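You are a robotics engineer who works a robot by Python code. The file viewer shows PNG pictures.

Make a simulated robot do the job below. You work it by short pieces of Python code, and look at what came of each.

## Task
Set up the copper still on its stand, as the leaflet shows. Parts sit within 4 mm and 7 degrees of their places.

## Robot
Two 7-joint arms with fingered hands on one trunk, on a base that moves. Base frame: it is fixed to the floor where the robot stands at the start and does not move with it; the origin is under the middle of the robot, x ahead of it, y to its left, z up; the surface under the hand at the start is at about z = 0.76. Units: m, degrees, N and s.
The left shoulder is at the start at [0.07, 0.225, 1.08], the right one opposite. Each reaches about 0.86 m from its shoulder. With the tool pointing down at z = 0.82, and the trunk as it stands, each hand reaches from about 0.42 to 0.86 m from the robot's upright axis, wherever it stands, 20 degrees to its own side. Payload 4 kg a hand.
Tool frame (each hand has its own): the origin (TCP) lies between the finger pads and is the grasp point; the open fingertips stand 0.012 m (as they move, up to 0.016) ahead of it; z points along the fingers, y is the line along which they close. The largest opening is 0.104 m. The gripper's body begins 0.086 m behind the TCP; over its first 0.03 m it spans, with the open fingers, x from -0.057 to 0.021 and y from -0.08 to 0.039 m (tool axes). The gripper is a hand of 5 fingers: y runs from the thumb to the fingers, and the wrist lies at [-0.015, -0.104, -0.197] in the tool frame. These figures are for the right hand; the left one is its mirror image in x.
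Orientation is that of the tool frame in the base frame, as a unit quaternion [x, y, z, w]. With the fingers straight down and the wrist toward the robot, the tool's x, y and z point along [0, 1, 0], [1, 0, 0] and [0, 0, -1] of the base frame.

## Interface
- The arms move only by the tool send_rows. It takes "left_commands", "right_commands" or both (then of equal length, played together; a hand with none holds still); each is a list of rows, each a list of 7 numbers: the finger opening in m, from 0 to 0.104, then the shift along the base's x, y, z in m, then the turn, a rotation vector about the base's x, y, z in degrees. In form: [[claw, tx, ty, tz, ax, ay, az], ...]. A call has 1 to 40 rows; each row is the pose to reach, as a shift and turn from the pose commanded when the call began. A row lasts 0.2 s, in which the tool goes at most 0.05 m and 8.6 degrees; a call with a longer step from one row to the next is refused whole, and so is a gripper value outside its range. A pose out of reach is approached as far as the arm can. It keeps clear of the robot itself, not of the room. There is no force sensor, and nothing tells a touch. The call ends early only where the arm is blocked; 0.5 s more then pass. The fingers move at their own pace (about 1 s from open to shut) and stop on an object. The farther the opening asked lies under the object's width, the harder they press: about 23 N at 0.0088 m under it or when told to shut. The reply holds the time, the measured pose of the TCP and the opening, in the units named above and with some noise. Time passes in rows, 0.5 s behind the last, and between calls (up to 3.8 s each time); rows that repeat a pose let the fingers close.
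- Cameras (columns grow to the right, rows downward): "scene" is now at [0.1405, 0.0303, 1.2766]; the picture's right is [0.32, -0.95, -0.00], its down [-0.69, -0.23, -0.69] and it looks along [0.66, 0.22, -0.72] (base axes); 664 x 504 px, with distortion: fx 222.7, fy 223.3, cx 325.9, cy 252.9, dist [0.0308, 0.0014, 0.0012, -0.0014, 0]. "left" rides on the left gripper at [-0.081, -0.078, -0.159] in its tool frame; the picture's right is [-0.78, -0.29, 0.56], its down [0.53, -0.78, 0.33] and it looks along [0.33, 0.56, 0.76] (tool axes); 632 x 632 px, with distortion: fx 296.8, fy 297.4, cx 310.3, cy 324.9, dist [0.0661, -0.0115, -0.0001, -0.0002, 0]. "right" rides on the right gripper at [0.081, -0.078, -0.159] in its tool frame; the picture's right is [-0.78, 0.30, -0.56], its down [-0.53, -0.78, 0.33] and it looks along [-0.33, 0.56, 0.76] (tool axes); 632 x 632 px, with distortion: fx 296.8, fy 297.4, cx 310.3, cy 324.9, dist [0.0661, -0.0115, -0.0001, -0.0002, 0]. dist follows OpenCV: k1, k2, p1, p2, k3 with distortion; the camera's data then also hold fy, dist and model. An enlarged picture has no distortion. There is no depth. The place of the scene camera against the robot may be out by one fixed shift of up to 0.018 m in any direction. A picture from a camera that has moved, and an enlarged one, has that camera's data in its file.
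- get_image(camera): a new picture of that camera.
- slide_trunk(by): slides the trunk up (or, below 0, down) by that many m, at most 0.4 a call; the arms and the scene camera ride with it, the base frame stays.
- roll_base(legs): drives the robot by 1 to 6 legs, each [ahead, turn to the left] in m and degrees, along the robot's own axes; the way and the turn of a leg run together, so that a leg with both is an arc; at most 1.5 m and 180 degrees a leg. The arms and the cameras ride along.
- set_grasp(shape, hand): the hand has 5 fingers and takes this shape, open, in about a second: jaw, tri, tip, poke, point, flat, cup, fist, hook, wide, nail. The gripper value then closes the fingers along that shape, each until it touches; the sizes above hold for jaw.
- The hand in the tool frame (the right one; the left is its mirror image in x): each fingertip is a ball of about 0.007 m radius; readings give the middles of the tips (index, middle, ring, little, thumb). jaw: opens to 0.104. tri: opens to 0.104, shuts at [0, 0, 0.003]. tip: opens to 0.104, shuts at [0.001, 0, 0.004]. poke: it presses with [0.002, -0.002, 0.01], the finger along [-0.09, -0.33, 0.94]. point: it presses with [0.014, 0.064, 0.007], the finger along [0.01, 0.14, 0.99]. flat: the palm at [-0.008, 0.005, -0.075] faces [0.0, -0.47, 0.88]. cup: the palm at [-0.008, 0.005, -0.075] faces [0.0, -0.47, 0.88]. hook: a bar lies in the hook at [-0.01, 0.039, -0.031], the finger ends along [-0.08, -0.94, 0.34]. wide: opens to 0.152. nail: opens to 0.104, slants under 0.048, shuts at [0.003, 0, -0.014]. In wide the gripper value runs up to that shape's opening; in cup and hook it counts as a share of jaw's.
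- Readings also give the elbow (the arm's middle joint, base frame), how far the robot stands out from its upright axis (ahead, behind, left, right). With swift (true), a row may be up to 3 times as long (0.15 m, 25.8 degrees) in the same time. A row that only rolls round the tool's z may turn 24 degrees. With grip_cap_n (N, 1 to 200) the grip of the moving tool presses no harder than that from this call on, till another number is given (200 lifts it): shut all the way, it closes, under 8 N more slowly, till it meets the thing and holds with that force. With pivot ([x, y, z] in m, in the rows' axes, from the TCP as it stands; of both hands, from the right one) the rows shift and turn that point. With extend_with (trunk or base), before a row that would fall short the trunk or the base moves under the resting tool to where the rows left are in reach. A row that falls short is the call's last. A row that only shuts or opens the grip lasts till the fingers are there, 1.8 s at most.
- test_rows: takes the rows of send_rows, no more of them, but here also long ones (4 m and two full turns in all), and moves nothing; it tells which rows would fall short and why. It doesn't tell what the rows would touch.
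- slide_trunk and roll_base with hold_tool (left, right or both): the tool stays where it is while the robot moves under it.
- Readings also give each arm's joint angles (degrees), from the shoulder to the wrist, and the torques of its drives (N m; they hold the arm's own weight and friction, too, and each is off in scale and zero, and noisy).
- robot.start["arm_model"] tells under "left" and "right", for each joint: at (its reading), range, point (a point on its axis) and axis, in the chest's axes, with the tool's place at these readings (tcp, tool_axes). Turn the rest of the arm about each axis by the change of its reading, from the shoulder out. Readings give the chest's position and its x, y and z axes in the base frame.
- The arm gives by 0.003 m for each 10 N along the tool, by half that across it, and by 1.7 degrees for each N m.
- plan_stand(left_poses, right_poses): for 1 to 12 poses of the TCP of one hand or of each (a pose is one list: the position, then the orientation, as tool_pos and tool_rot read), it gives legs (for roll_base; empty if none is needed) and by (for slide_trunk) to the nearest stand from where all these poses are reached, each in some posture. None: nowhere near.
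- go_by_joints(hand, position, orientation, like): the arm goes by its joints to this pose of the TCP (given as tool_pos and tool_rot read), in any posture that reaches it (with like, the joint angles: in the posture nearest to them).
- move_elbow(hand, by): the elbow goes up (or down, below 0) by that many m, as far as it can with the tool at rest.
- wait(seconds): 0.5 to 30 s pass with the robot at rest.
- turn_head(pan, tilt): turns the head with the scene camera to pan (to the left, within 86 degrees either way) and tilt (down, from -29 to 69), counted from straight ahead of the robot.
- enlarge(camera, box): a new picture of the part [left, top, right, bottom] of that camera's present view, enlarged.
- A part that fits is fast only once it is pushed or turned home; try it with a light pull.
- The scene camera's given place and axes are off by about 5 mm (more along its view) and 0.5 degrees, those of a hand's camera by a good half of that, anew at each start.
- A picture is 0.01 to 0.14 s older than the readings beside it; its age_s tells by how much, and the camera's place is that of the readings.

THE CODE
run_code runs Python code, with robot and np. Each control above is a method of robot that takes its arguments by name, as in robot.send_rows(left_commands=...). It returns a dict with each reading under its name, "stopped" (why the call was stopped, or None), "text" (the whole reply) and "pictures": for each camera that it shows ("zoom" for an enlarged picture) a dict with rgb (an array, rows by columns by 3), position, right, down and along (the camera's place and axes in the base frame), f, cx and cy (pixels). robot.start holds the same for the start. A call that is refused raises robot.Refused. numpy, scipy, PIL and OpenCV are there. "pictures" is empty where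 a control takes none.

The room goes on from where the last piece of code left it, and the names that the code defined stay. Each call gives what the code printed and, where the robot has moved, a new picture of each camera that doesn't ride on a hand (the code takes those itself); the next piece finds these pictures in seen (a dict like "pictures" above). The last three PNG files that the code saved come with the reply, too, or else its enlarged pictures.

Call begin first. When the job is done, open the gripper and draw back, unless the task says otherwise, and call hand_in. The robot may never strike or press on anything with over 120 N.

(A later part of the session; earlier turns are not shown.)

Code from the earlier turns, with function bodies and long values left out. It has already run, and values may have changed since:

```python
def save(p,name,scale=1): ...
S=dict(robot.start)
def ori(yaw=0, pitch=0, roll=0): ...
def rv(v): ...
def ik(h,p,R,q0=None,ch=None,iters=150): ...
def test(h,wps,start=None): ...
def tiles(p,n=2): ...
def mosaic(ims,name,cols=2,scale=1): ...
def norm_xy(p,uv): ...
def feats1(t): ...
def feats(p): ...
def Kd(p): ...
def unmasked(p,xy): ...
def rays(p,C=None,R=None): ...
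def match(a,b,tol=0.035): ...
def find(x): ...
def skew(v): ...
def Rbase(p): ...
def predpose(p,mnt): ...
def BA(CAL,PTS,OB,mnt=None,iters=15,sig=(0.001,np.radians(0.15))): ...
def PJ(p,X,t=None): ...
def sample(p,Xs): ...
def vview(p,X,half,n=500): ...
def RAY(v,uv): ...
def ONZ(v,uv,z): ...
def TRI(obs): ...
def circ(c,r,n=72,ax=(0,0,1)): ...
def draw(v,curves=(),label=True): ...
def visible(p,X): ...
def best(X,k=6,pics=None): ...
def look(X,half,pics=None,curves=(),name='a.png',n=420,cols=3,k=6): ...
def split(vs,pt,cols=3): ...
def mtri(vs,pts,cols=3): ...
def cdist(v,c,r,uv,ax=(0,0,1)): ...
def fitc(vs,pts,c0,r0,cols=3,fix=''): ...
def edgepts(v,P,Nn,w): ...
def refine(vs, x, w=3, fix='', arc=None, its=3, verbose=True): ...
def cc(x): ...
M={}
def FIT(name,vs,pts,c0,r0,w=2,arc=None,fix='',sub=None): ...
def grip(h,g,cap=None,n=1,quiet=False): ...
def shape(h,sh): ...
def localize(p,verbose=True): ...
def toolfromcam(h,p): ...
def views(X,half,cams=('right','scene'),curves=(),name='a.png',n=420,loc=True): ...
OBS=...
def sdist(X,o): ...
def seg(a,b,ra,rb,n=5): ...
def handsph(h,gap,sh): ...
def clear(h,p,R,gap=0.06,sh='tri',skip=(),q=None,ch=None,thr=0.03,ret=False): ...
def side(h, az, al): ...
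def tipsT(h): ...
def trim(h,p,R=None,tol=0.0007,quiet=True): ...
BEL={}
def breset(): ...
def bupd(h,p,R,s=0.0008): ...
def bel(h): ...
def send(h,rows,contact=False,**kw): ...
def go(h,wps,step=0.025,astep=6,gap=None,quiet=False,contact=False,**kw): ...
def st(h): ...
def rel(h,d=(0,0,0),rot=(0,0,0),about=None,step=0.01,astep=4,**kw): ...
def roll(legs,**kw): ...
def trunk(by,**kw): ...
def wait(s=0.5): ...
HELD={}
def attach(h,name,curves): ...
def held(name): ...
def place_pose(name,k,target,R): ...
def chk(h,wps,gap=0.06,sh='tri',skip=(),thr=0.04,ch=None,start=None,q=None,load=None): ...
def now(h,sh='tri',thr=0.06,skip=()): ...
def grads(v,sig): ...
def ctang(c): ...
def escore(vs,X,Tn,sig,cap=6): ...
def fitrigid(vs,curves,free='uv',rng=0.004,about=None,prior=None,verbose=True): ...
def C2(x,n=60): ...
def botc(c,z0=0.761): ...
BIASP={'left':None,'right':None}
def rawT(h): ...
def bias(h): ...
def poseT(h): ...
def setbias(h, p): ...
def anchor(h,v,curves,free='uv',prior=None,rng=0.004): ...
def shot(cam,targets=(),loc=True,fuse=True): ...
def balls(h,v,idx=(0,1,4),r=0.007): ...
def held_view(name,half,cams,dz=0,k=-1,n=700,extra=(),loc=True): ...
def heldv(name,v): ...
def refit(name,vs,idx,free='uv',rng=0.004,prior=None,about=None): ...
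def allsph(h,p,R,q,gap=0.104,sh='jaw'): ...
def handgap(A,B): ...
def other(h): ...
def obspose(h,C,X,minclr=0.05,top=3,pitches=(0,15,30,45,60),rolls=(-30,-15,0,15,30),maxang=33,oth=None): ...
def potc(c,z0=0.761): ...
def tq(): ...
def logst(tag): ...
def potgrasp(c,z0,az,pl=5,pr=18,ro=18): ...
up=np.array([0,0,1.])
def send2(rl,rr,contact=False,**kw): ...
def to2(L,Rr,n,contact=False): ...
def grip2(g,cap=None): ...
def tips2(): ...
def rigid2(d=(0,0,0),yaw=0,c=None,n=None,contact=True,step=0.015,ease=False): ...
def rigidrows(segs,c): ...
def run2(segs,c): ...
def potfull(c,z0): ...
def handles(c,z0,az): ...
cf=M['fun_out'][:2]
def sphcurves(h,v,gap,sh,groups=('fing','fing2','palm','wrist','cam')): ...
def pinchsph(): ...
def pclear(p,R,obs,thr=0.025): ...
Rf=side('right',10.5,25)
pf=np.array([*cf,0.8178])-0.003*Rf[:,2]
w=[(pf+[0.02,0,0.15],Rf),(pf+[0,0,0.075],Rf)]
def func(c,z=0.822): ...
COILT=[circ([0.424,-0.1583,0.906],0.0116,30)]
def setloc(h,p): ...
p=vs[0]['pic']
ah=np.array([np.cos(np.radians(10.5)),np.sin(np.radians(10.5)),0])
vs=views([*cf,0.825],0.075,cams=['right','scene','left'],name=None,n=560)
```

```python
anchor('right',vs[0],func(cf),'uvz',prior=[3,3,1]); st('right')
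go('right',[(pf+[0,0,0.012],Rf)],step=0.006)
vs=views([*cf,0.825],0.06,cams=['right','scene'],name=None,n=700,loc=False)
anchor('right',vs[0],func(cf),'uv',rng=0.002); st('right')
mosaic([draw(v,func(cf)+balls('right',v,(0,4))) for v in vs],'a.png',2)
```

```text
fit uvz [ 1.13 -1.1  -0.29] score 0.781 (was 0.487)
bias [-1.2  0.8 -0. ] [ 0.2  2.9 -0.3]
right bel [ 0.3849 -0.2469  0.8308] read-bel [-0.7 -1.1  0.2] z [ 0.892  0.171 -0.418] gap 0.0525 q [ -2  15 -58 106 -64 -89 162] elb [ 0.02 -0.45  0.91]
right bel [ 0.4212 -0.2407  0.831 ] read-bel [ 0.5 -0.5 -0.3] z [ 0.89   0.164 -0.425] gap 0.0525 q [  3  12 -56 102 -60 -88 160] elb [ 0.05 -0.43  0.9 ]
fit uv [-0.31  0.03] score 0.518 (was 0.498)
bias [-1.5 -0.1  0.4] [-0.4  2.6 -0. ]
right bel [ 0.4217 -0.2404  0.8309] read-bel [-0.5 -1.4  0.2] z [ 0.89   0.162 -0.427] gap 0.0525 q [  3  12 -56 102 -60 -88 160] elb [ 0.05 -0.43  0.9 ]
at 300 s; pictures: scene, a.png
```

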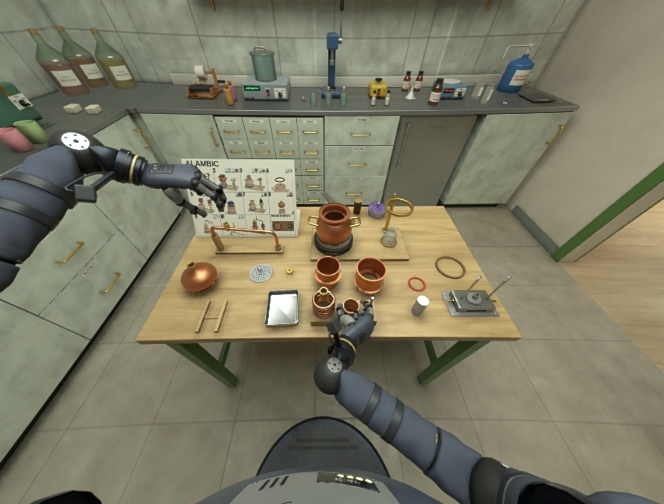

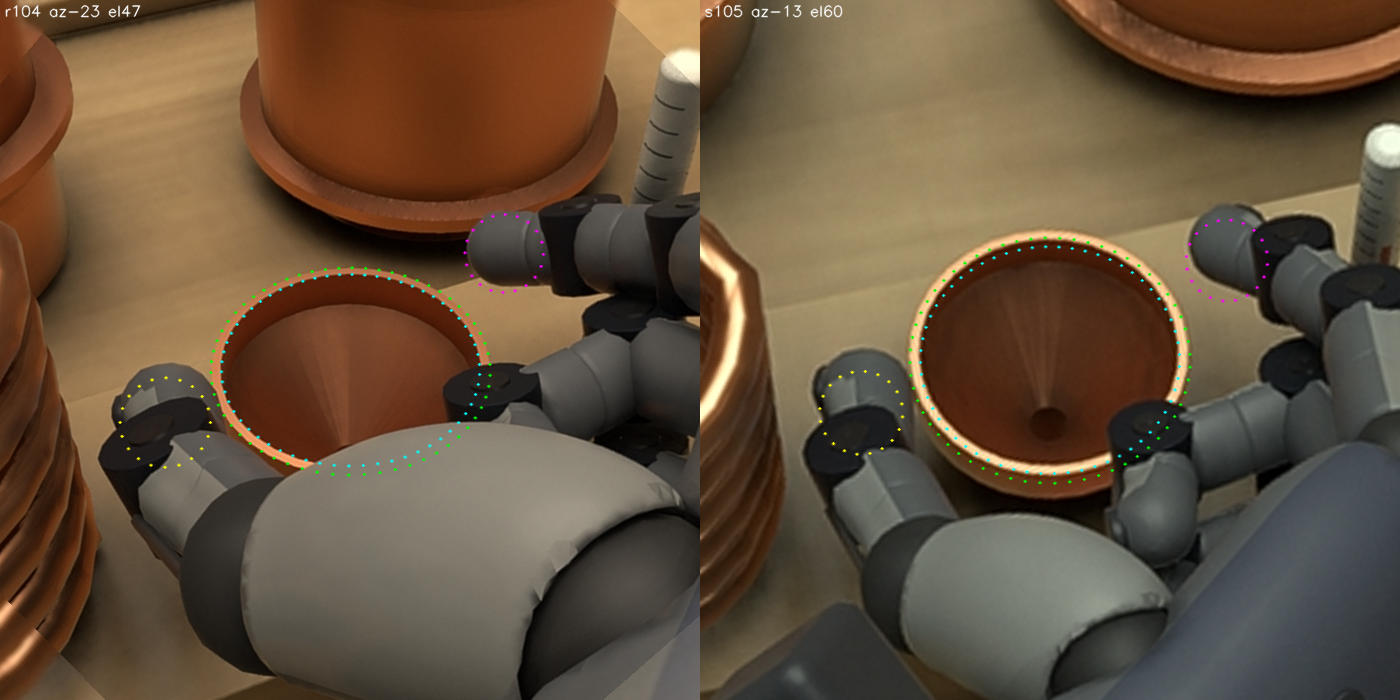

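```python
go('right',[(pf+[-0.0004,0,-0.0003],Rf)],step=0.004)
grip('right',0.034,cap=6); wait(0.8); print(S['right_finger_gap'],S['right_fingertips'])
attach('right','fun',func(cf)+[np.array([[*cf,0.822]])])
vs=held_view('fun',0.06,['right','scene'],loc=False)
save(mosaic_:=np.hstack([draw(v,heldv('fun',v)) for v in vs]),'b.png')
rel('right',[0,0,0.012],step=0.003,contact=True)
vs=held_view('fun',0.06,['right','scene'],loc=False)
```

```text
right bel [ 0.4204 -0.2407  0.8187] read-bel [-1.6 -0.6 -0.2] z [ 0.893  0.165 -0.419] gap 0.0525 q [  2  12 -57 100 -62 -86 163] elb [ 0.05 -0.43  0.9 ]
gap 0.0409 [[0.0007, 0.0285, 0.0038], [-0.0092, -0.0039, -0.0515], [-0.025, -0.0071, -0.0597], [-0.0356, -0.007, -0.067], [-0.0001, -0.0289, 0.0027]]
0.0405 [[0.0006, 0.0277, 0.0046], [-0.0087, -0.0038, -0.0577], [-0.0258, -0.0056, -0.064], [-0.0364, -0.006, -0.0698], [-0.0001, -0.0289, 0.0027]]
right bel [ 0.4203 -0.2406  0.8308] read-bel [-1.2  0.3  0.4] z [ 0.893  0.163 -0.419] gap 0.0405 q [  3  13 -57 102 -61 -88 161] elb [ 0.05 -0.43  0.9 ]
at 304 s; pictures: scene, b.png, a.png
```

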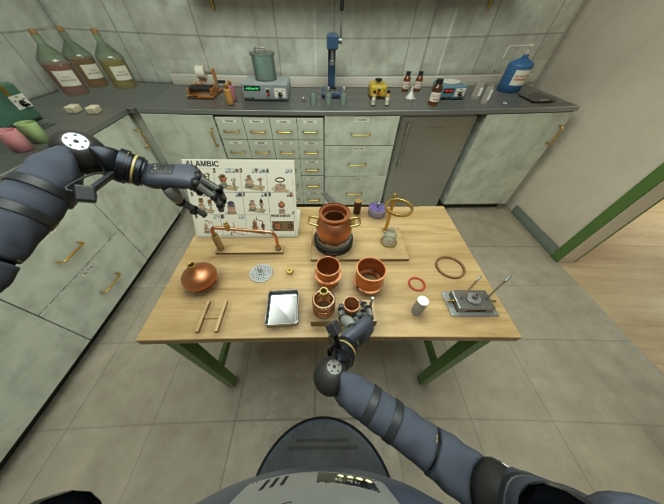

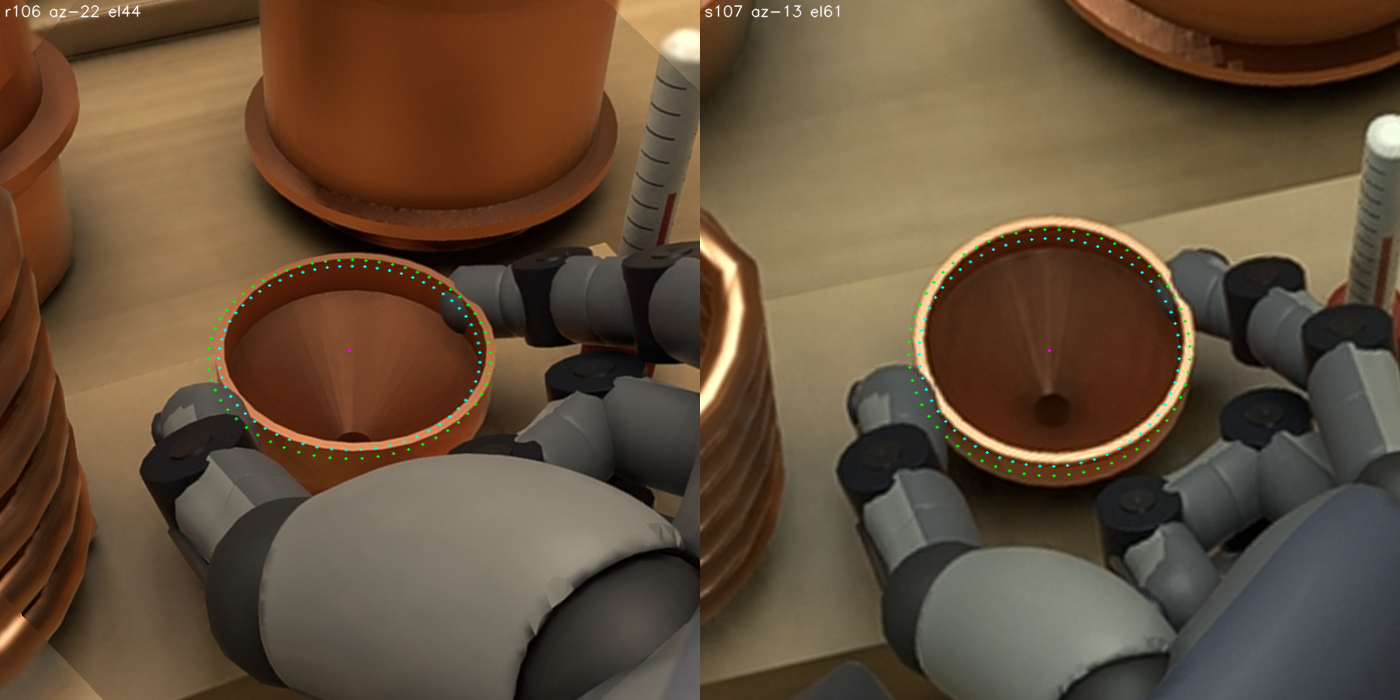

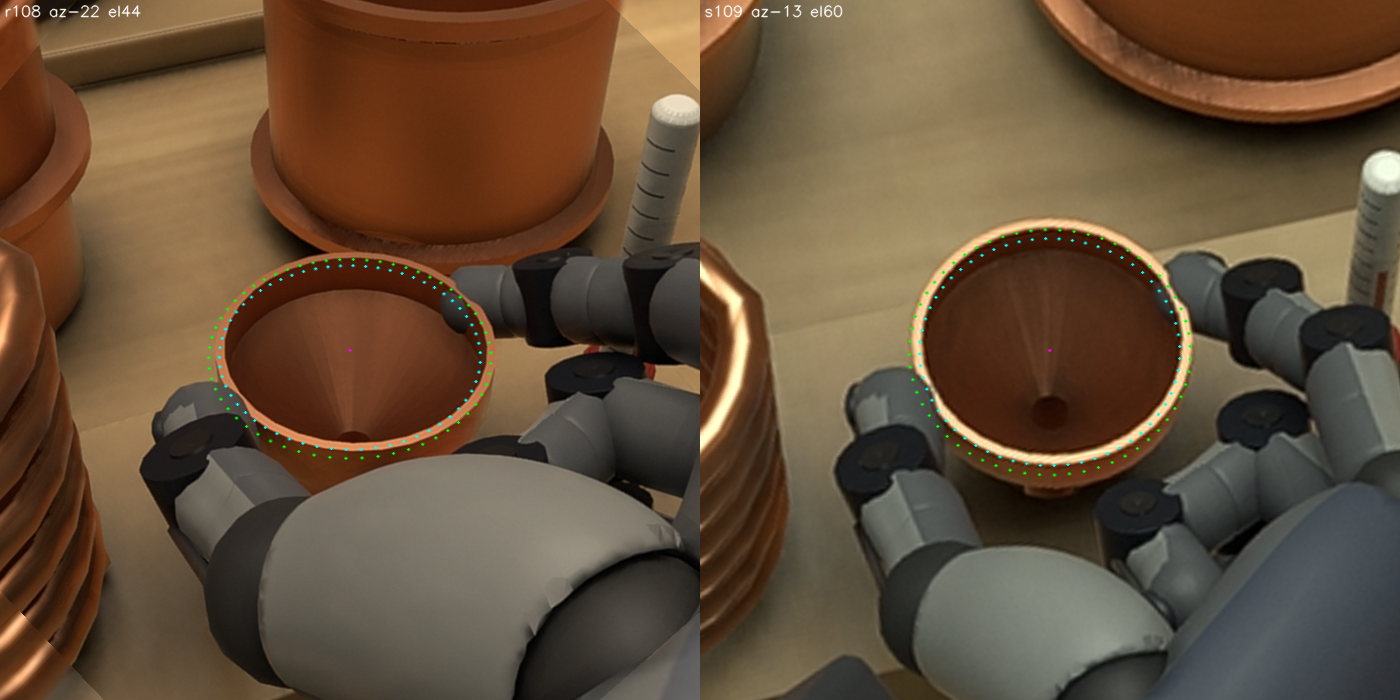

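```python
rel('right',[0,0,0.03],step=0.005,quiet=True)
rel('right',[0,0,0.13],step=0.015)
vs=held_view('fun',0.05,['right','left','scene'],dz=-0.02,n=560)
```

```text
right bel [ 0.4205 -0.2409  0.9912] read-bel [ 0.4 -0.2  1. ] z [ 0.894  0.162 -0.419] gap 0.0405 q [   9    8  -54  125  -59 -101  133] elb [ 0.08 -0.41  0.91]
right loc 100 of 151 [ 0.4  0.3 -0.1] [-0.05  0.01 -0.01]
left loc 61 of 95 [ 0. -0.  0.] [-0.   -0.03 -0.03]
scene loc 249 of 305 [-0.6  0.9 -0.6] [0.02 0.02 0.02]
at 308 s; pictures: scene, a.png
```

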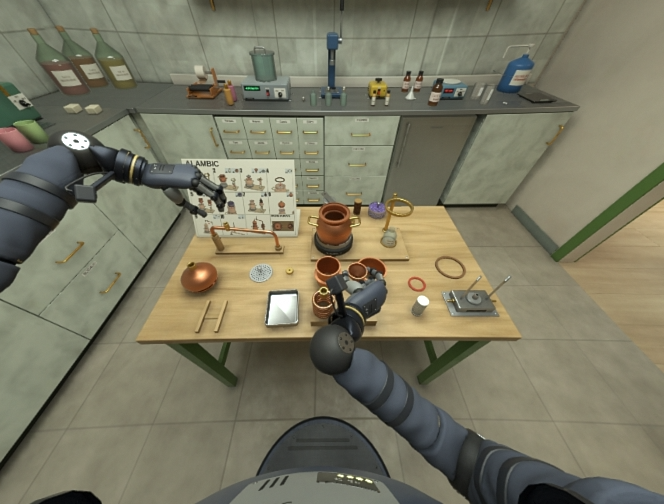

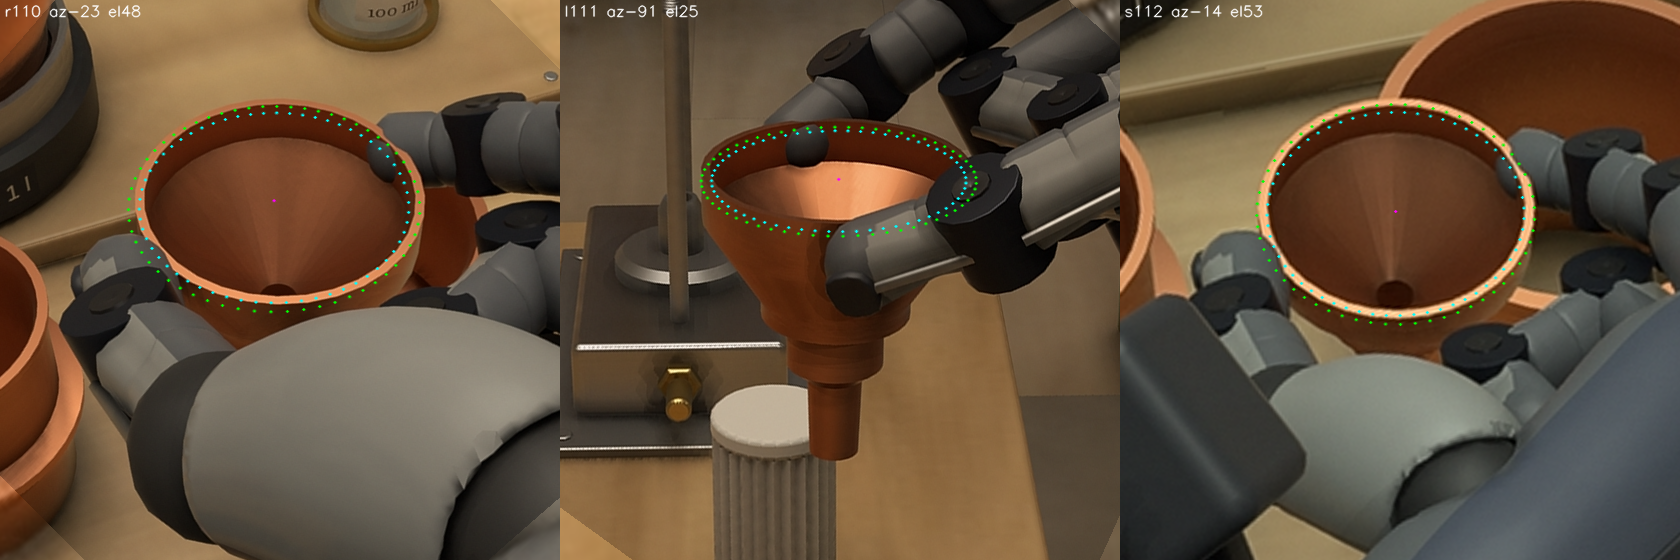

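```python
p,R=vs[0]['pic']['tool']; c0=heldv('fun',vs[0])[2][0]
def funfull(c):
    c=np.array(c); return [circ(c,0.0241,60),circ(c,0.0223,60),circ(c-[0,0,0.028],0.0133,30),circ(c-[0,0,0.038],0.0085,24),circ(c-[0,0,0.056],0.0045,16),np.array([c]),np.array([c-[0,0,0.056]])]
FF=funfull(c0); x,F=fitrigid(vs,FF[:2],'uvzab',rng=0.002,about=c0,prior=[3,3,3,3,3])
FF=[F(c) for c in FF]; HELD['fun']=('right',[(c-p)@R for c in FF])
mosaic([draw(v,FF) for v in vs],'a.png',3)
print(FF[5],FF[6],FF[5]-FF[6])
```

```text
fit uvzab [-0.16 -0.7   1.79  0.7  -0.41] score 0.646 (was 0.323)
[[ 0.4241 -0.2401  0.9961]] [[ 0.4245 -0.2394  0.9401]] [[-0.0004 -0.0007  0.056 ]]
at 308 s; pictures: a.png
```

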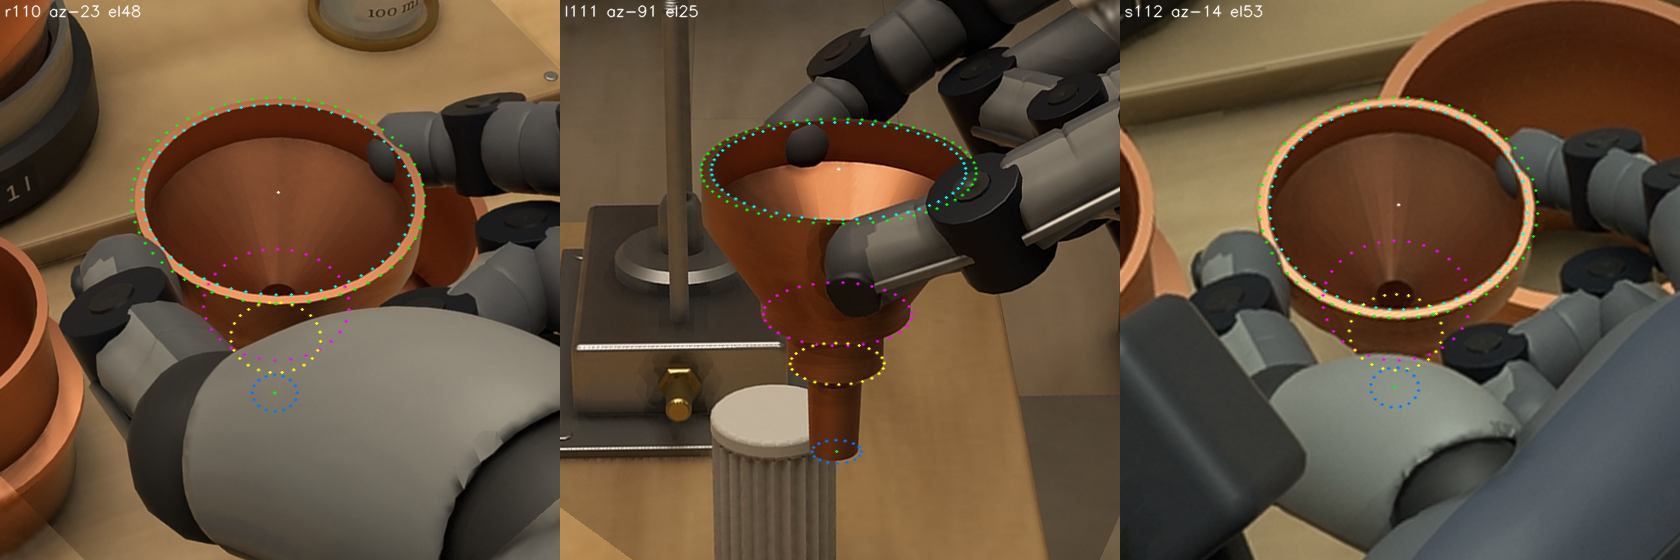

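```python
OBS.pop('fun',None)
NECK=M['bot_now'].copy()
def align(name,kt,kb,R):
    # rotate R so that the held thing's axis (curve kt over curve kb) is upright
    cs=HELD[name][1]; a=R@(cs[kt].mean(0)-cs[kb].mean(0)); a/=np.linalg.norm(a); r=np.cross(a,[0,0,1.]); return rv(r)@R
Rfin=align('fun',5,6,side('right',25,25)); ah=np.array([np.cos(np.radians(25)),np.sin(np.radians(25)),0]); lat=np.cross(up,ah)
def fpose(tip,tau):
    R=rv(-np.radians(tau)*lat)@Rfin; return place_pose('fun',6,tip,R),R
P=[fpose(NECK-0.14*ah+[0,0,0.06],5),fpose(NECK-0.09*ah+[0,0,0.012],12),fpose(NECK+[0,0,0.007],12),fpose(NECK+[0,0,-0.007],6),fpose(NECK+[0,0,-0.014],0),fpose(NECK+[0,0,-0.028],0)]
for p_,R_ in P: print(p_,R_[:,2].round(2),pclear(p_,R_,OBS,0.03))
chk('right',P,0.045,'tip',load='fun',skip=['bottle']); print(test('right',P))
oth=allsph('right',*P[2],ik('right',*P[2])[0],0.05,'tip')
for C in [[0.55,-0.1,1.05],[0.5,-0.1,1.05],[0.5,-0.05,1.1]]:
    print(C); op=obspose('left',C,NECK+[0,0,0.02],maxang=40,minclr=0.05,top=2,oth=oth)
```

```text
[ 0.5994 -0.485   0.9611] [ 0.85  0.39 -0.35] []
[ 0.6392 -0.4665  0.9118] [ 0.88  0.41 -0.23] []
[ 0.7207 -0.4284  0.9068] [ 0.88  0.41 -0.23] [(17.8, 'index', 'ring'), (19.7, 'thumb', 'ring'), (28.2, 'curl', 'ring')]
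[ 0.7254 -0.4262  0.894 ] [ 0.86  0.39 -0.33] [(19.7, 'index', 'ring'), (23.1, 'thumb', 'ring'), (28.5, 'palm', 'ring')]
[ 0.7303 -0.424   0.8876] [ 0.82  0.38 -0.43] [(14.6, 'index', 'ring'), (18.8, 'thumb', 'ring'), (18.9, 'palm', 'ring'), (28.2, 'thumb', 'bottle'), (29.4, 'curl', 'bottle')]
[ 0.7303 -0.424   0.8736] [ 0.82  0.38 -0.43] [(14.8, 'thumb', 'bottle'), (16.8, 'index', 'bottle'), (19.7, 'curl', 'bottle'), (24.4, 'index', 'ring'), (25.3, 'palm', 'ring'), (29.4, 'thumb', 'ring')]
rows 21 ik err 0.0000 q [ 31.   0.   5.  60. -27. -23. 100.] [(12, 'ring', 'fing', 17), (22, 'ring', 'LOAD', 14), (23, 'ring', 'palm', 20), (35, 'post', 'LOAD', 19)]
every row is in reach
right fingertips at the last pose, as now bent (base frame): [[0.854, -0.159, 0.871], [0.791, -0.181, 0.889], [0.781, -0.19, 0.877], [0.773, -0.196, 0.869], [0.814, -0.121, 0.871]]
[0.55, -0.1, 1.05]
(-90, 45, 30) [ 0.697 -0.222  1.036] [ 59.   1. -30.  42. 105. -49. -99.] hand gap 0.165
(-105, 45, 30) [ 0.661 -0.256  1.036] [  66.   -5.  -27.   25.  109.  -66. -110.] hand gap 0.112
[0.5, -0.1, 1.05]
(-75, 15, 30) [ 0.668 -0.157  0.977] [ 65.  20. -66.  70.  67. -36. -39.] hand gap 0.186
(-60, 30, 15) [ 0.668 -0.155  0.975] [ 61.  23. -64.  71.  72. -25. -26.] hand gap 0.200
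[0.5, -0.05, 1.1]
(-75, 15, 15) [ 0.641 -0.124  0.993] [ 67.  23. -60.  68.  86. -50. -48.] hand gap 0.211
(-75, 30, 15) [ 0.648 -0.147  1.025] [ 61.  22. -51.  69.  94. -44. -56.] hand gap 0.196
at 308 s; pictures: scene
```

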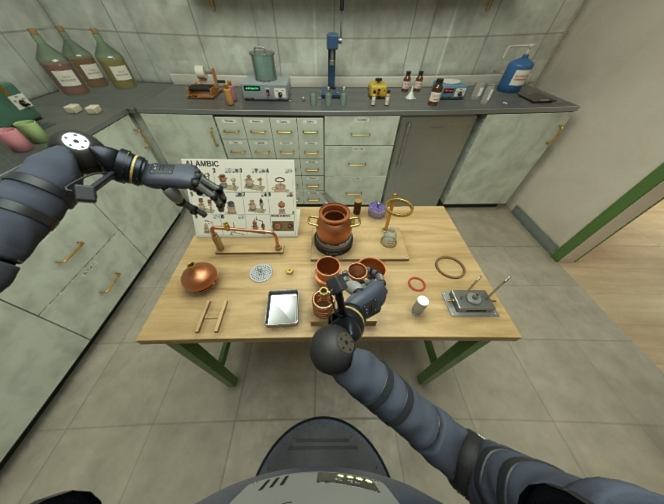

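```python
go('right',[([0.52,-0.4,1.0],P[0][1]),P[0]],step=0.02); now('right','tip')
go('right',[P[1]],step=0.012); now('right','tip')
go('left',[([0.655,-0.15,1.0],ori(-66,28,18))],step=0.025); now('left')
vs=views((NECK+held('fun')[5][0])/2,0.09,cams=['right','left','scene'],name=None,n=560)
BC=botc(NECK[:2],0.776)
mosaic([draw(v,heldv('fun',v)[:5]+BC) for v in vs],'a.png',3)
```

```text
right bel [ 0.5992 -0.4864  0.961 ] read-bel [-0.1 -0.8 -0.1] z [ 0.851  0.395 -0.345] gap 0.0405 q [ 15  45 -27 103 -16 -46 144] elb [ 0.1 -0.6  1. ]
ik err 0.0000 0.0 [ 15.  45. -27. 103. -16. -46. 144.] elb [ 0.1 -0.6  1. ] [(59, 'rods', 'palm')]
right bel [ 0.6387 -0.4673  0.912 ] read-bel [-0.4 -0.9  0.2] z [ 0.882  0.409 -0.233] gap 0.0405 q [ 15  29 -21  86 -36 -31 151] elb [ 0.12 -0.54  0.96]
ik err 0.0000 0.0 [ 15.  29. -21.  86. -36. -31. 151.] elb [ 0.11 -0.53  0.95] [(51, 'ring', 'fing'), (58, 'wfilter', 'wrist')]
left bel [ 0.653  -0.1512  1.0004] read-bel [-1.2 -0.8  0.2] z [ 0.463 -0.283 -0.84 ] gap 0.0341 q [ 64  26 -65  76  76 -29 -30] elb [0.3 0.2 1.1]
ik err 0.0000 0.0 [ 64.  26. -65.  76.  76. -29. -30.] elb [0.3 0.2 1.1] []
right loc 81 of 113 [-0.4  0.8 -0.8] [0.07 0.11 0.07]
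left loc 53 of 75 [-0.2  0.2  0.2] [ 0.   -0.    0.03]
scene loc 209 of 252 [ 0.   0.8 -0.8] [0.01 0.01 0.01]
at 317 s; pictures: scene, a.png
```

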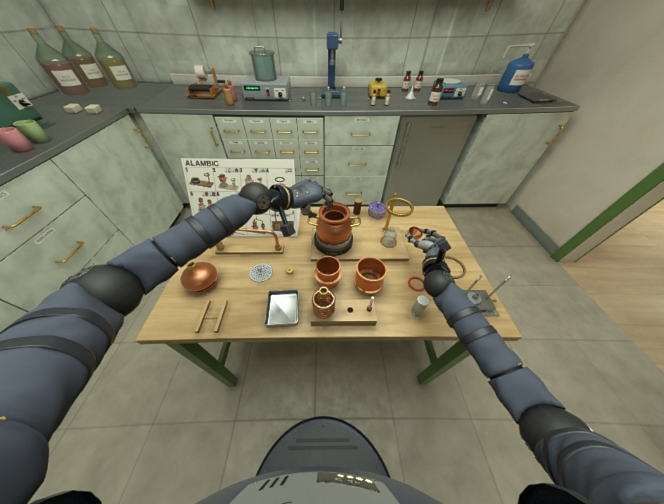

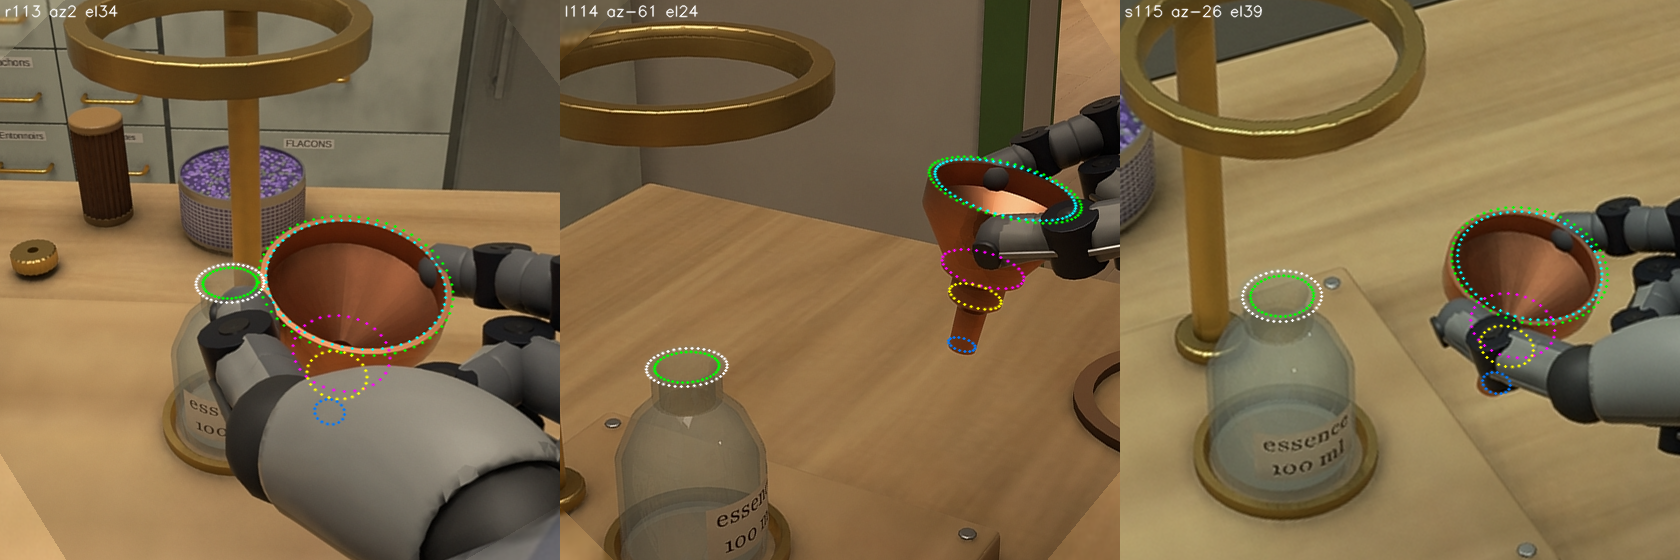

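```python
setloc('right',vs[0]['pic'])
go('right',[P[2]],step=0.01)
vs=views(NECK+[0,0,0.03],0.06,cams=['right','left','scene'],name=None,n=560)
mosaic([draw(v,heldv('fun',v)[:5]+BC) for v in vs],'a.png',3); print(held('fun')[6]-NECK)
```

```text
bias [-0.5  0.2 -0.9] [ 0.   2.2 -1.1]
right bel [ 0.721  -0.4281  0.9061] read-bel [ 0.4  0.5 -1.2] z [ 0.883  0.407 -0.232] gap 0.0396 q [ 29  15 -18  65 -44 -24 148] elb [ 0.2  -0.46  0.96]
right loc 96 of 137 [ 0.1 -0.6  0.2] [-0.09 -0.01  0.07]
left loc 51 of 70 [-0.   0.1  0.1] [ 0.01 -0.    0.01]
scene loc 201 of 242 [-0.2  0.4 -0.4] [ 0.    0.01 -0.01]
[[0.0003 0.0005 0.0064]]
at 319 s; pictures: scene, a.png
```

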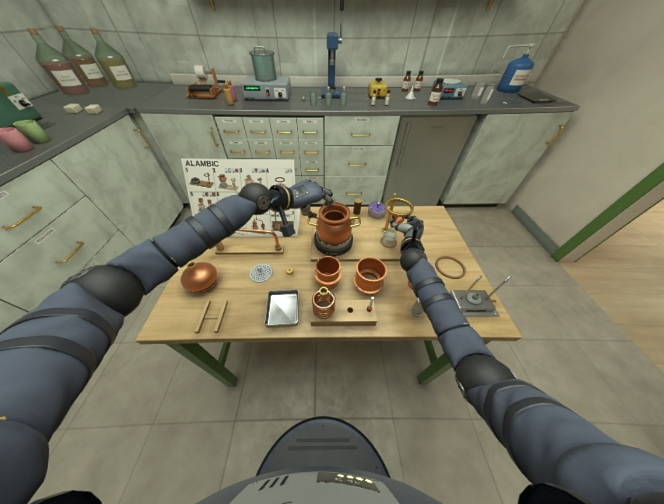

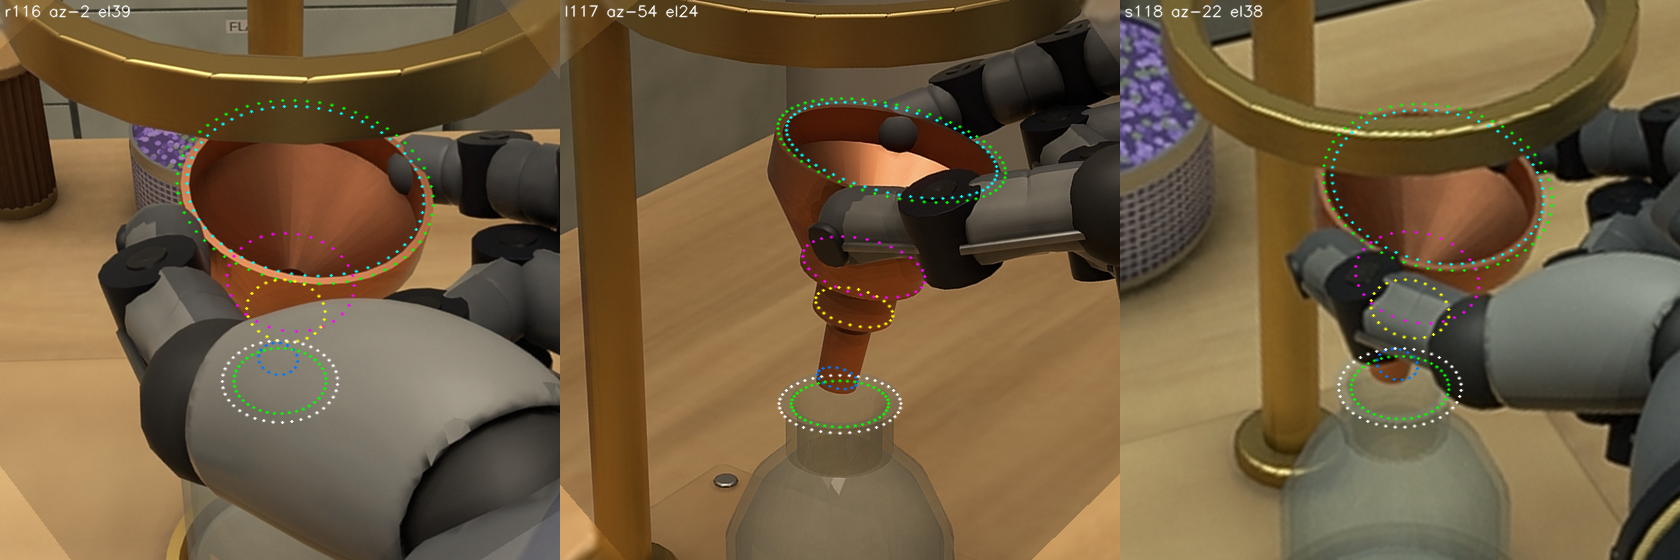

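```python
off=np.array([0,-0.0012,0])
go('right',[(P[3][0]+off,P[3][1]),(P[4][0]+off,P[4][1])],step=0.004,astep=2)
vs=views(NECK+[0,0,0.02],0.045,cams=['right','left','scene'],name=None,n=560)
mosaic([draw(v,heldv('fun',v)[:5]+BC) for v in vs],'a.png',3); print(held('fun')[6]-NECK)
for v in vs[1:]: fitrigid([v],BC,rng=0.002); fitrigid([v],held('fun')[:4],rng=0.002)
```

```text
right bel [ 0.7305 -0.4255  0.8877] read-bel [ 0.8 -0.9  0.3] z [ 0.822  0.377 -0.427] gap 0.0419 q [ 34  18 -26  63 -25 -34 133] elb [ 0.21 -0.47  0.98]
right loc 102 of 142 [-0.5  0.4  0.7] [ 0.01 -0.01  0.  ]
left loc 42 of 68 [-0.  -0.   0.1] [ 0.01 -0.01  0.  ]
scene loc 203 of 249 [-0.3  0.4 -0.2] [-0.01  0.01  0.  ]
[[ 0.0002 -0.0011 -0.0137]]
fit uv [ 1.22 -1.26] score 0.321 (was 0.092)
fit uv [-0.23 -0.16] score 0.448 (was 0.406)
fit uv [2.04 0.77] score 0.219 (was 0.138)
fit uv [-0.32  0.76] score 0.307 (was 0.226)
at 321 s; pictures: scene, a.png
```

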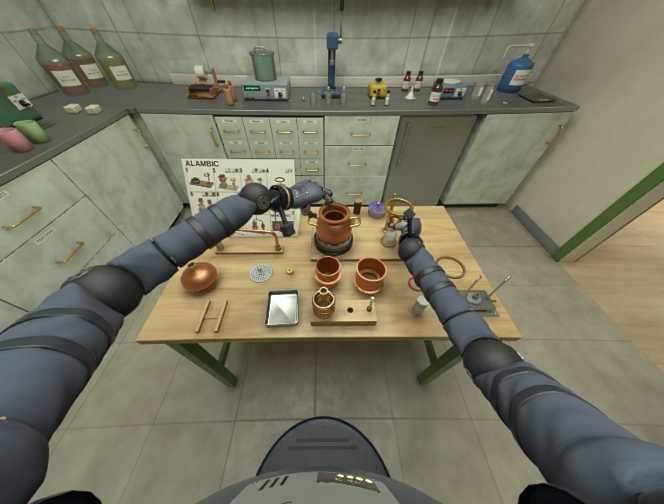

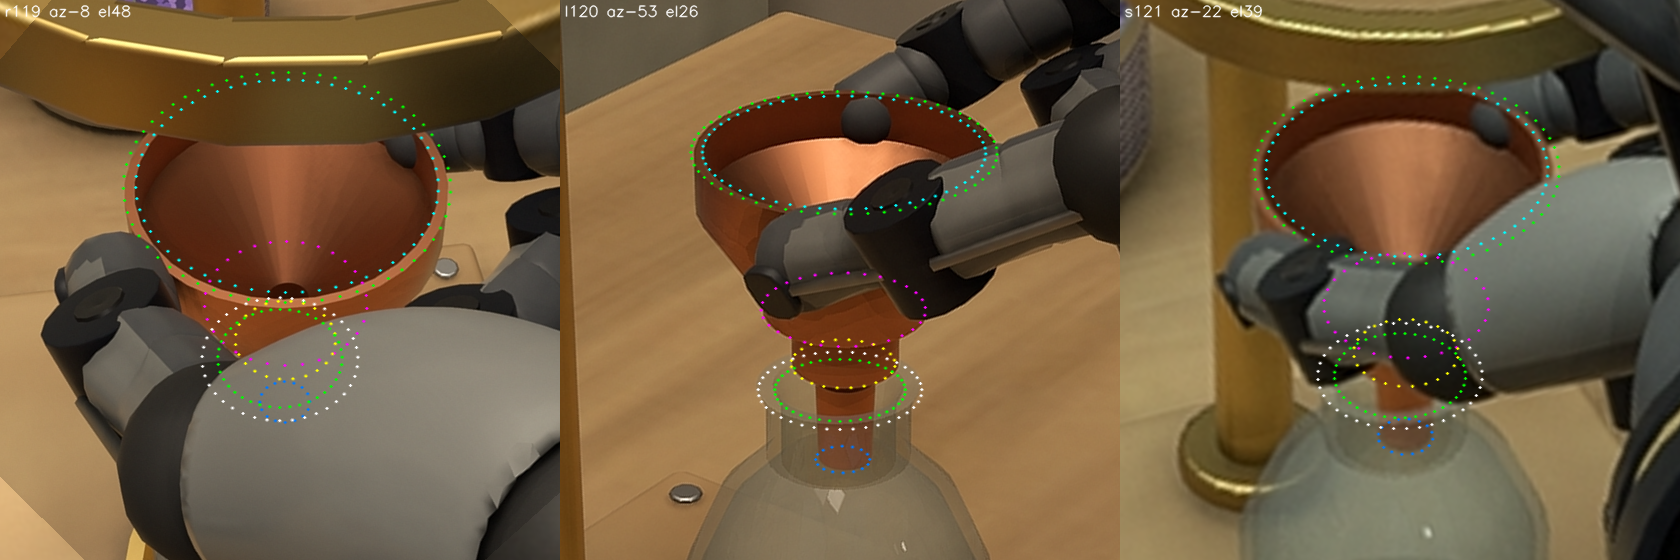

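```python
rel('right',[0.0006,0.0007,-0.002],quiet=True)
rel('right',[0,0,-0.0112],step=0.003,contact=True)
v0=views(NECK+[0,0,0.012],0.045,cams=['left'],name=None,n=560,loc=False)
grip('right',0.05); grip('right',0.064)
vs=views(NECK+[0,0,0.012],0.045,cams=['left','right'],name=None,n=560)
FP=funfull(NECK+[0,0,0.0283])
mosaic([draw(v,FP[:3]) for v in v0+vs],'a.png',3)
```

```text
right bel [ 0.731  -0.4246  0.8747] read-bel [-0.2 -1.7 -1.4] z [ 0.823  0.377 -0.425] gap 0.0406 q [ 35  18 -27  60 -28 -32 136] elb [ 0.21 -0.47  0.98]
gap 0.0494 [[0.0005, 0.0317, 0.0039], [-0.0088, -0.0035, -0.0501], [-0.0252, -0.0076, -0.0593], [-0.0369, -0.0086, -0.0652], [-0.0002, -0.0327, 0.003]]
gap 0.0661 [[0.0002, 0.0388, 0.005], [-0.0098, -0.0039, -0.0473], [-0.0254, -0.0073, -0.055], [-0.037, -0.0083, -0.0625], [0.0005, -0.0404, 0.0028]]
left loc 58 of 79 [-0.3 -0.3  0.3] [-0.   -0.01  0.01]
right loc 97 of 140 [-0.6 -0.2  0.7] [ 0.02  0.09 -0.02]
at 325 s; pictures: scene, a.png
```

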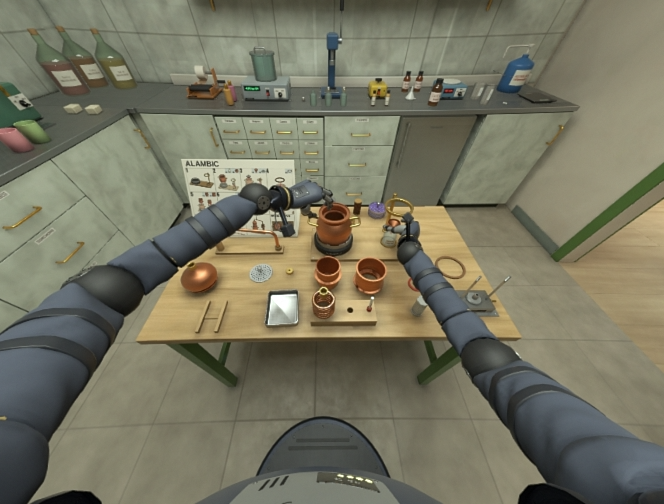

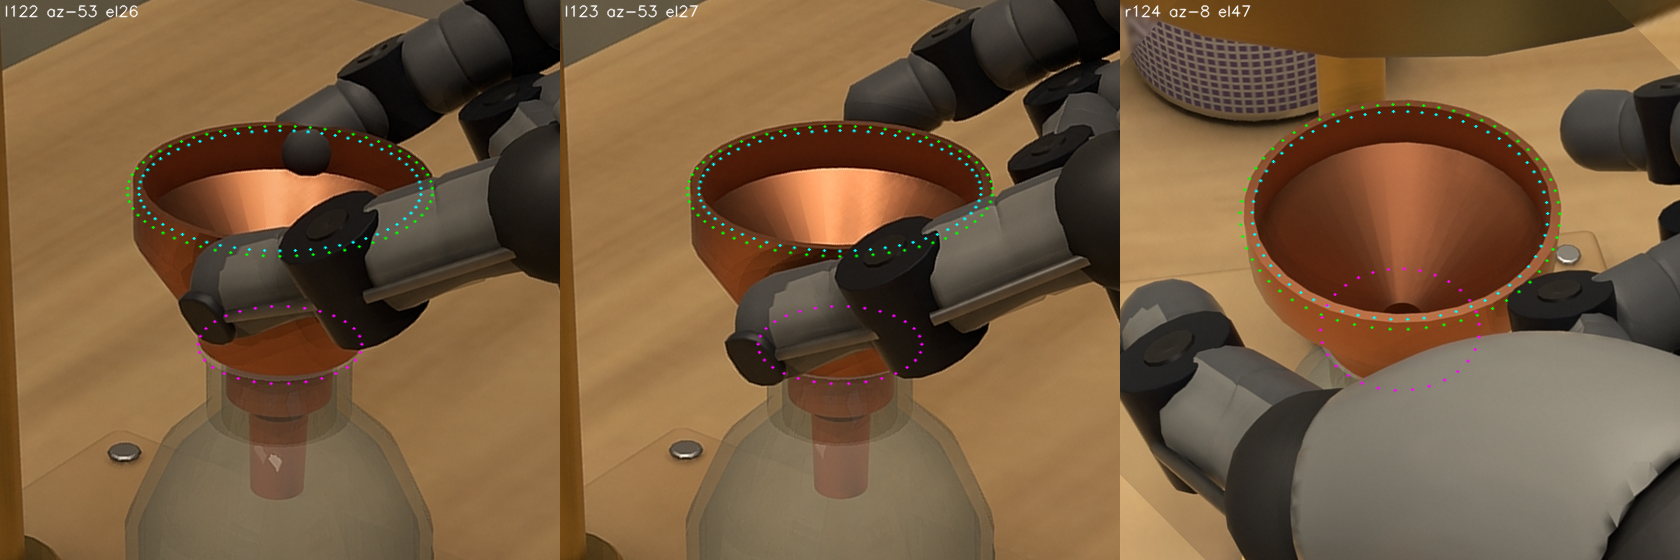

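```python
p,R=bel('right'); OBS['fun']=(0.7334,-0.4232,0.0245,0.85,0.88)
w=[(p-0.05*ah+[0,0,0.004],R),(p-0.11*ah+[0,0,0.05],R),(p-0.15*ah+[0,0,0.17],R)]
chk('right',w,0.064,'tip'); go('right',w,step=0.012)
vs=views(NECK+[0,0,0.0],0.065,cams=['left','right'],name='b.png',n=600,curves=FP[:3])
cs=np.array([0.5926,0.0712]); Rg=ori(-20)
grip('left',0.04,cap=200)
w=[([0.62,0.0,1.02],ori(-35,10,5)),([*cs,0.85],Rg)]
chk('left',w+[([*cs,0.79],Rg)],0.04); print(test('left',w+[([*cs,0.79],Rg)]))
```

```text
rows 10 ik err 0.0000 q [ 17.  17.   4. 112.   0. -61.  90.] [(14, 'fun', 'fing', 0), (24, 'bottle', 'fing', 0), (36, 'ring', 'fing', 0)]
right bel [ 0.5941 -0.4896  1.0461] read-bel [-0.4 -0.9  0.8] z [ 0.823  0.377 -0.425] gap 0.0668 q [ 21  46 -19 112   2 -60 124] elb [ 0.12 -0.61  1.02]
left loc 51 of 76 [-0.3 -0.   0.5] [ 0.04  0.01 -0.01]
right loc 112 of 150 [ 0.1  1.2 -0.4] [-0.01  0.04 -0.06]
gap 0.0396 [[-0.0091, 0.0273, 0.0039], [0.009, 0.0268, 0.004], [0.025, -0.0066, -0.0565], [0.0369, -0.0076, -0.0615], [0.0003, -0.0285, 0.0031]]
rows 15 ik err 0.0000 q [ 47.  38. -62.  74.  50. -44.  15.] [(-15, 'sieve', 'fing', 14), (18, 'table', 'fing', 14)]
every row is in reach
left fingertips at the last pose, as now bent (base frame): [[0.558, 0.268, 0.785], [0.557, 0.286, 0.785], [0.523, 0.301, 0.845], [0.522, 0.313, 0.851], [0.502, 0.276, 0.786]]
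at 330 s; pictures: scene, b.png
```

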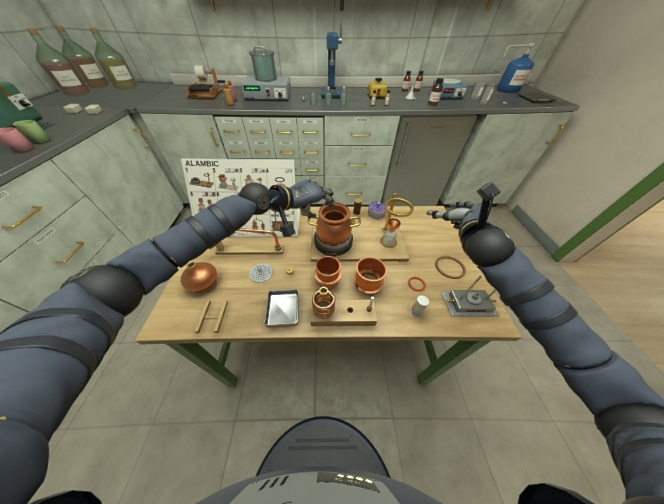

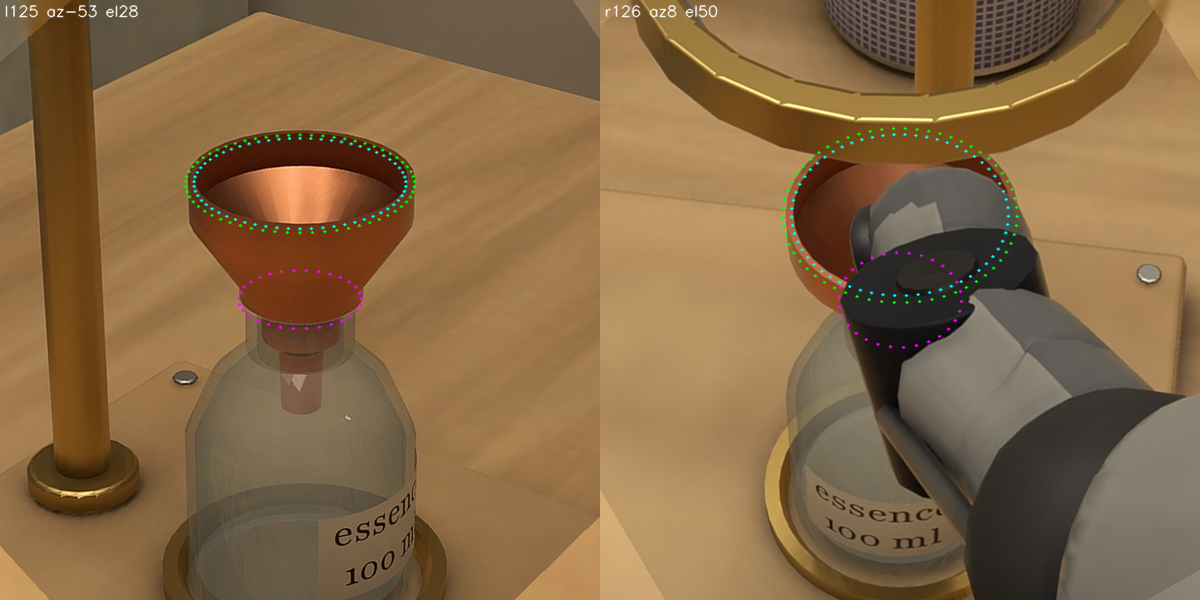

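```python
go('left',[([0.56,0.03,1.02],ori(-25,10,0))],step=0.025,quiet=True)
go('right',[([0.5,-0.5,1.1],ori(30,10,0))],step=0.025,quiet=True)
roll([[0.10,0]]); BIASP['left']=BIASP['right']=None; breset()
w=[([*cs,0.95],Rg),([*cs,0.835],Rg)]
chk('left',w,0.04); go('left',w,step=0.02)
def sievec(c,z0=0.761): return [circ([*c,z0+0.0038],0.0411,80),circ([*c,z0+0.0328],0.005,16),circ([*c,z0+0.031],0.0072,20)]
vs=views([*cs,0.785],0.06,cams=['left','scene'],name=None,n=700)
anchor('left',vs[0],sievec(cs)[:1]); fitrigid(vs[1:],sievec(cs)[:1]); st('left')
mosaic([draw(v,sievec(cs)+balls('left',v)) for v in vs],'a.png',2)
```

```text
left T [0.659  0.0286 1.0195] z [ 0.157 -0.069 -0.985] y [ 0.893 -0.415  0.172] gap 0.0394 q [60.4, 49.8, -56.9, 105.4, 54.3, -60.9, 26.5] elb [0.327 0.313 1.125]
right T [ 0.5989 -0.5024  1.1002] z [ 0.149  0.083 -0.985] y [0.856 0.489 0.17 ] gap 0.0669 q [54.1, 73.3, -38.4, 104.3, 88.0, -62.0, -4.8] elb [ 0.214 -0.692  1.179]
base T [ 0.0555 -0.1541] -0.6 chest z 1.2287 clock 338.2
rows 8 ik err 0.0000 q [ 43.  54. -64. 104.  41. -50.  34.] [(30, 'sieve', 'fing', 7)]
left bel [0.5934 0.072  0.8335] read-bel [ 0.3  0.3 -0.6] z [-0.001  0.001 -1.   ] gap 0.0394 q [ 42  54 -64 103  42 -50  33] elb [0.27 0.33 1.08]
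left loc 123 of 169 [0.7 0.  0.7] [-0.07  0.01  0.  ]
scene loc 292 of 350 [-0.8  0.7 -0.4] [0.01 0.01 0.01]
fit uv [ 0.31 -0.01] score 0.718 (was 0.616)
bias [-0.8  0.4  1.2] [ 0.8 -0.4  0.9]
fit uv [0.49 0.42] score 0.641 (was 0.542)
left bel [0.5945 0.072  0.8338] read-bel [-0.8  0.4  0.2] z [ 0. -0. -1.] gap 0.0394 q [ 42  54 -64 103  42 -50  33] elb [0.27 0.33 1.08]
at 341 s; pictures: scene, a.png
```

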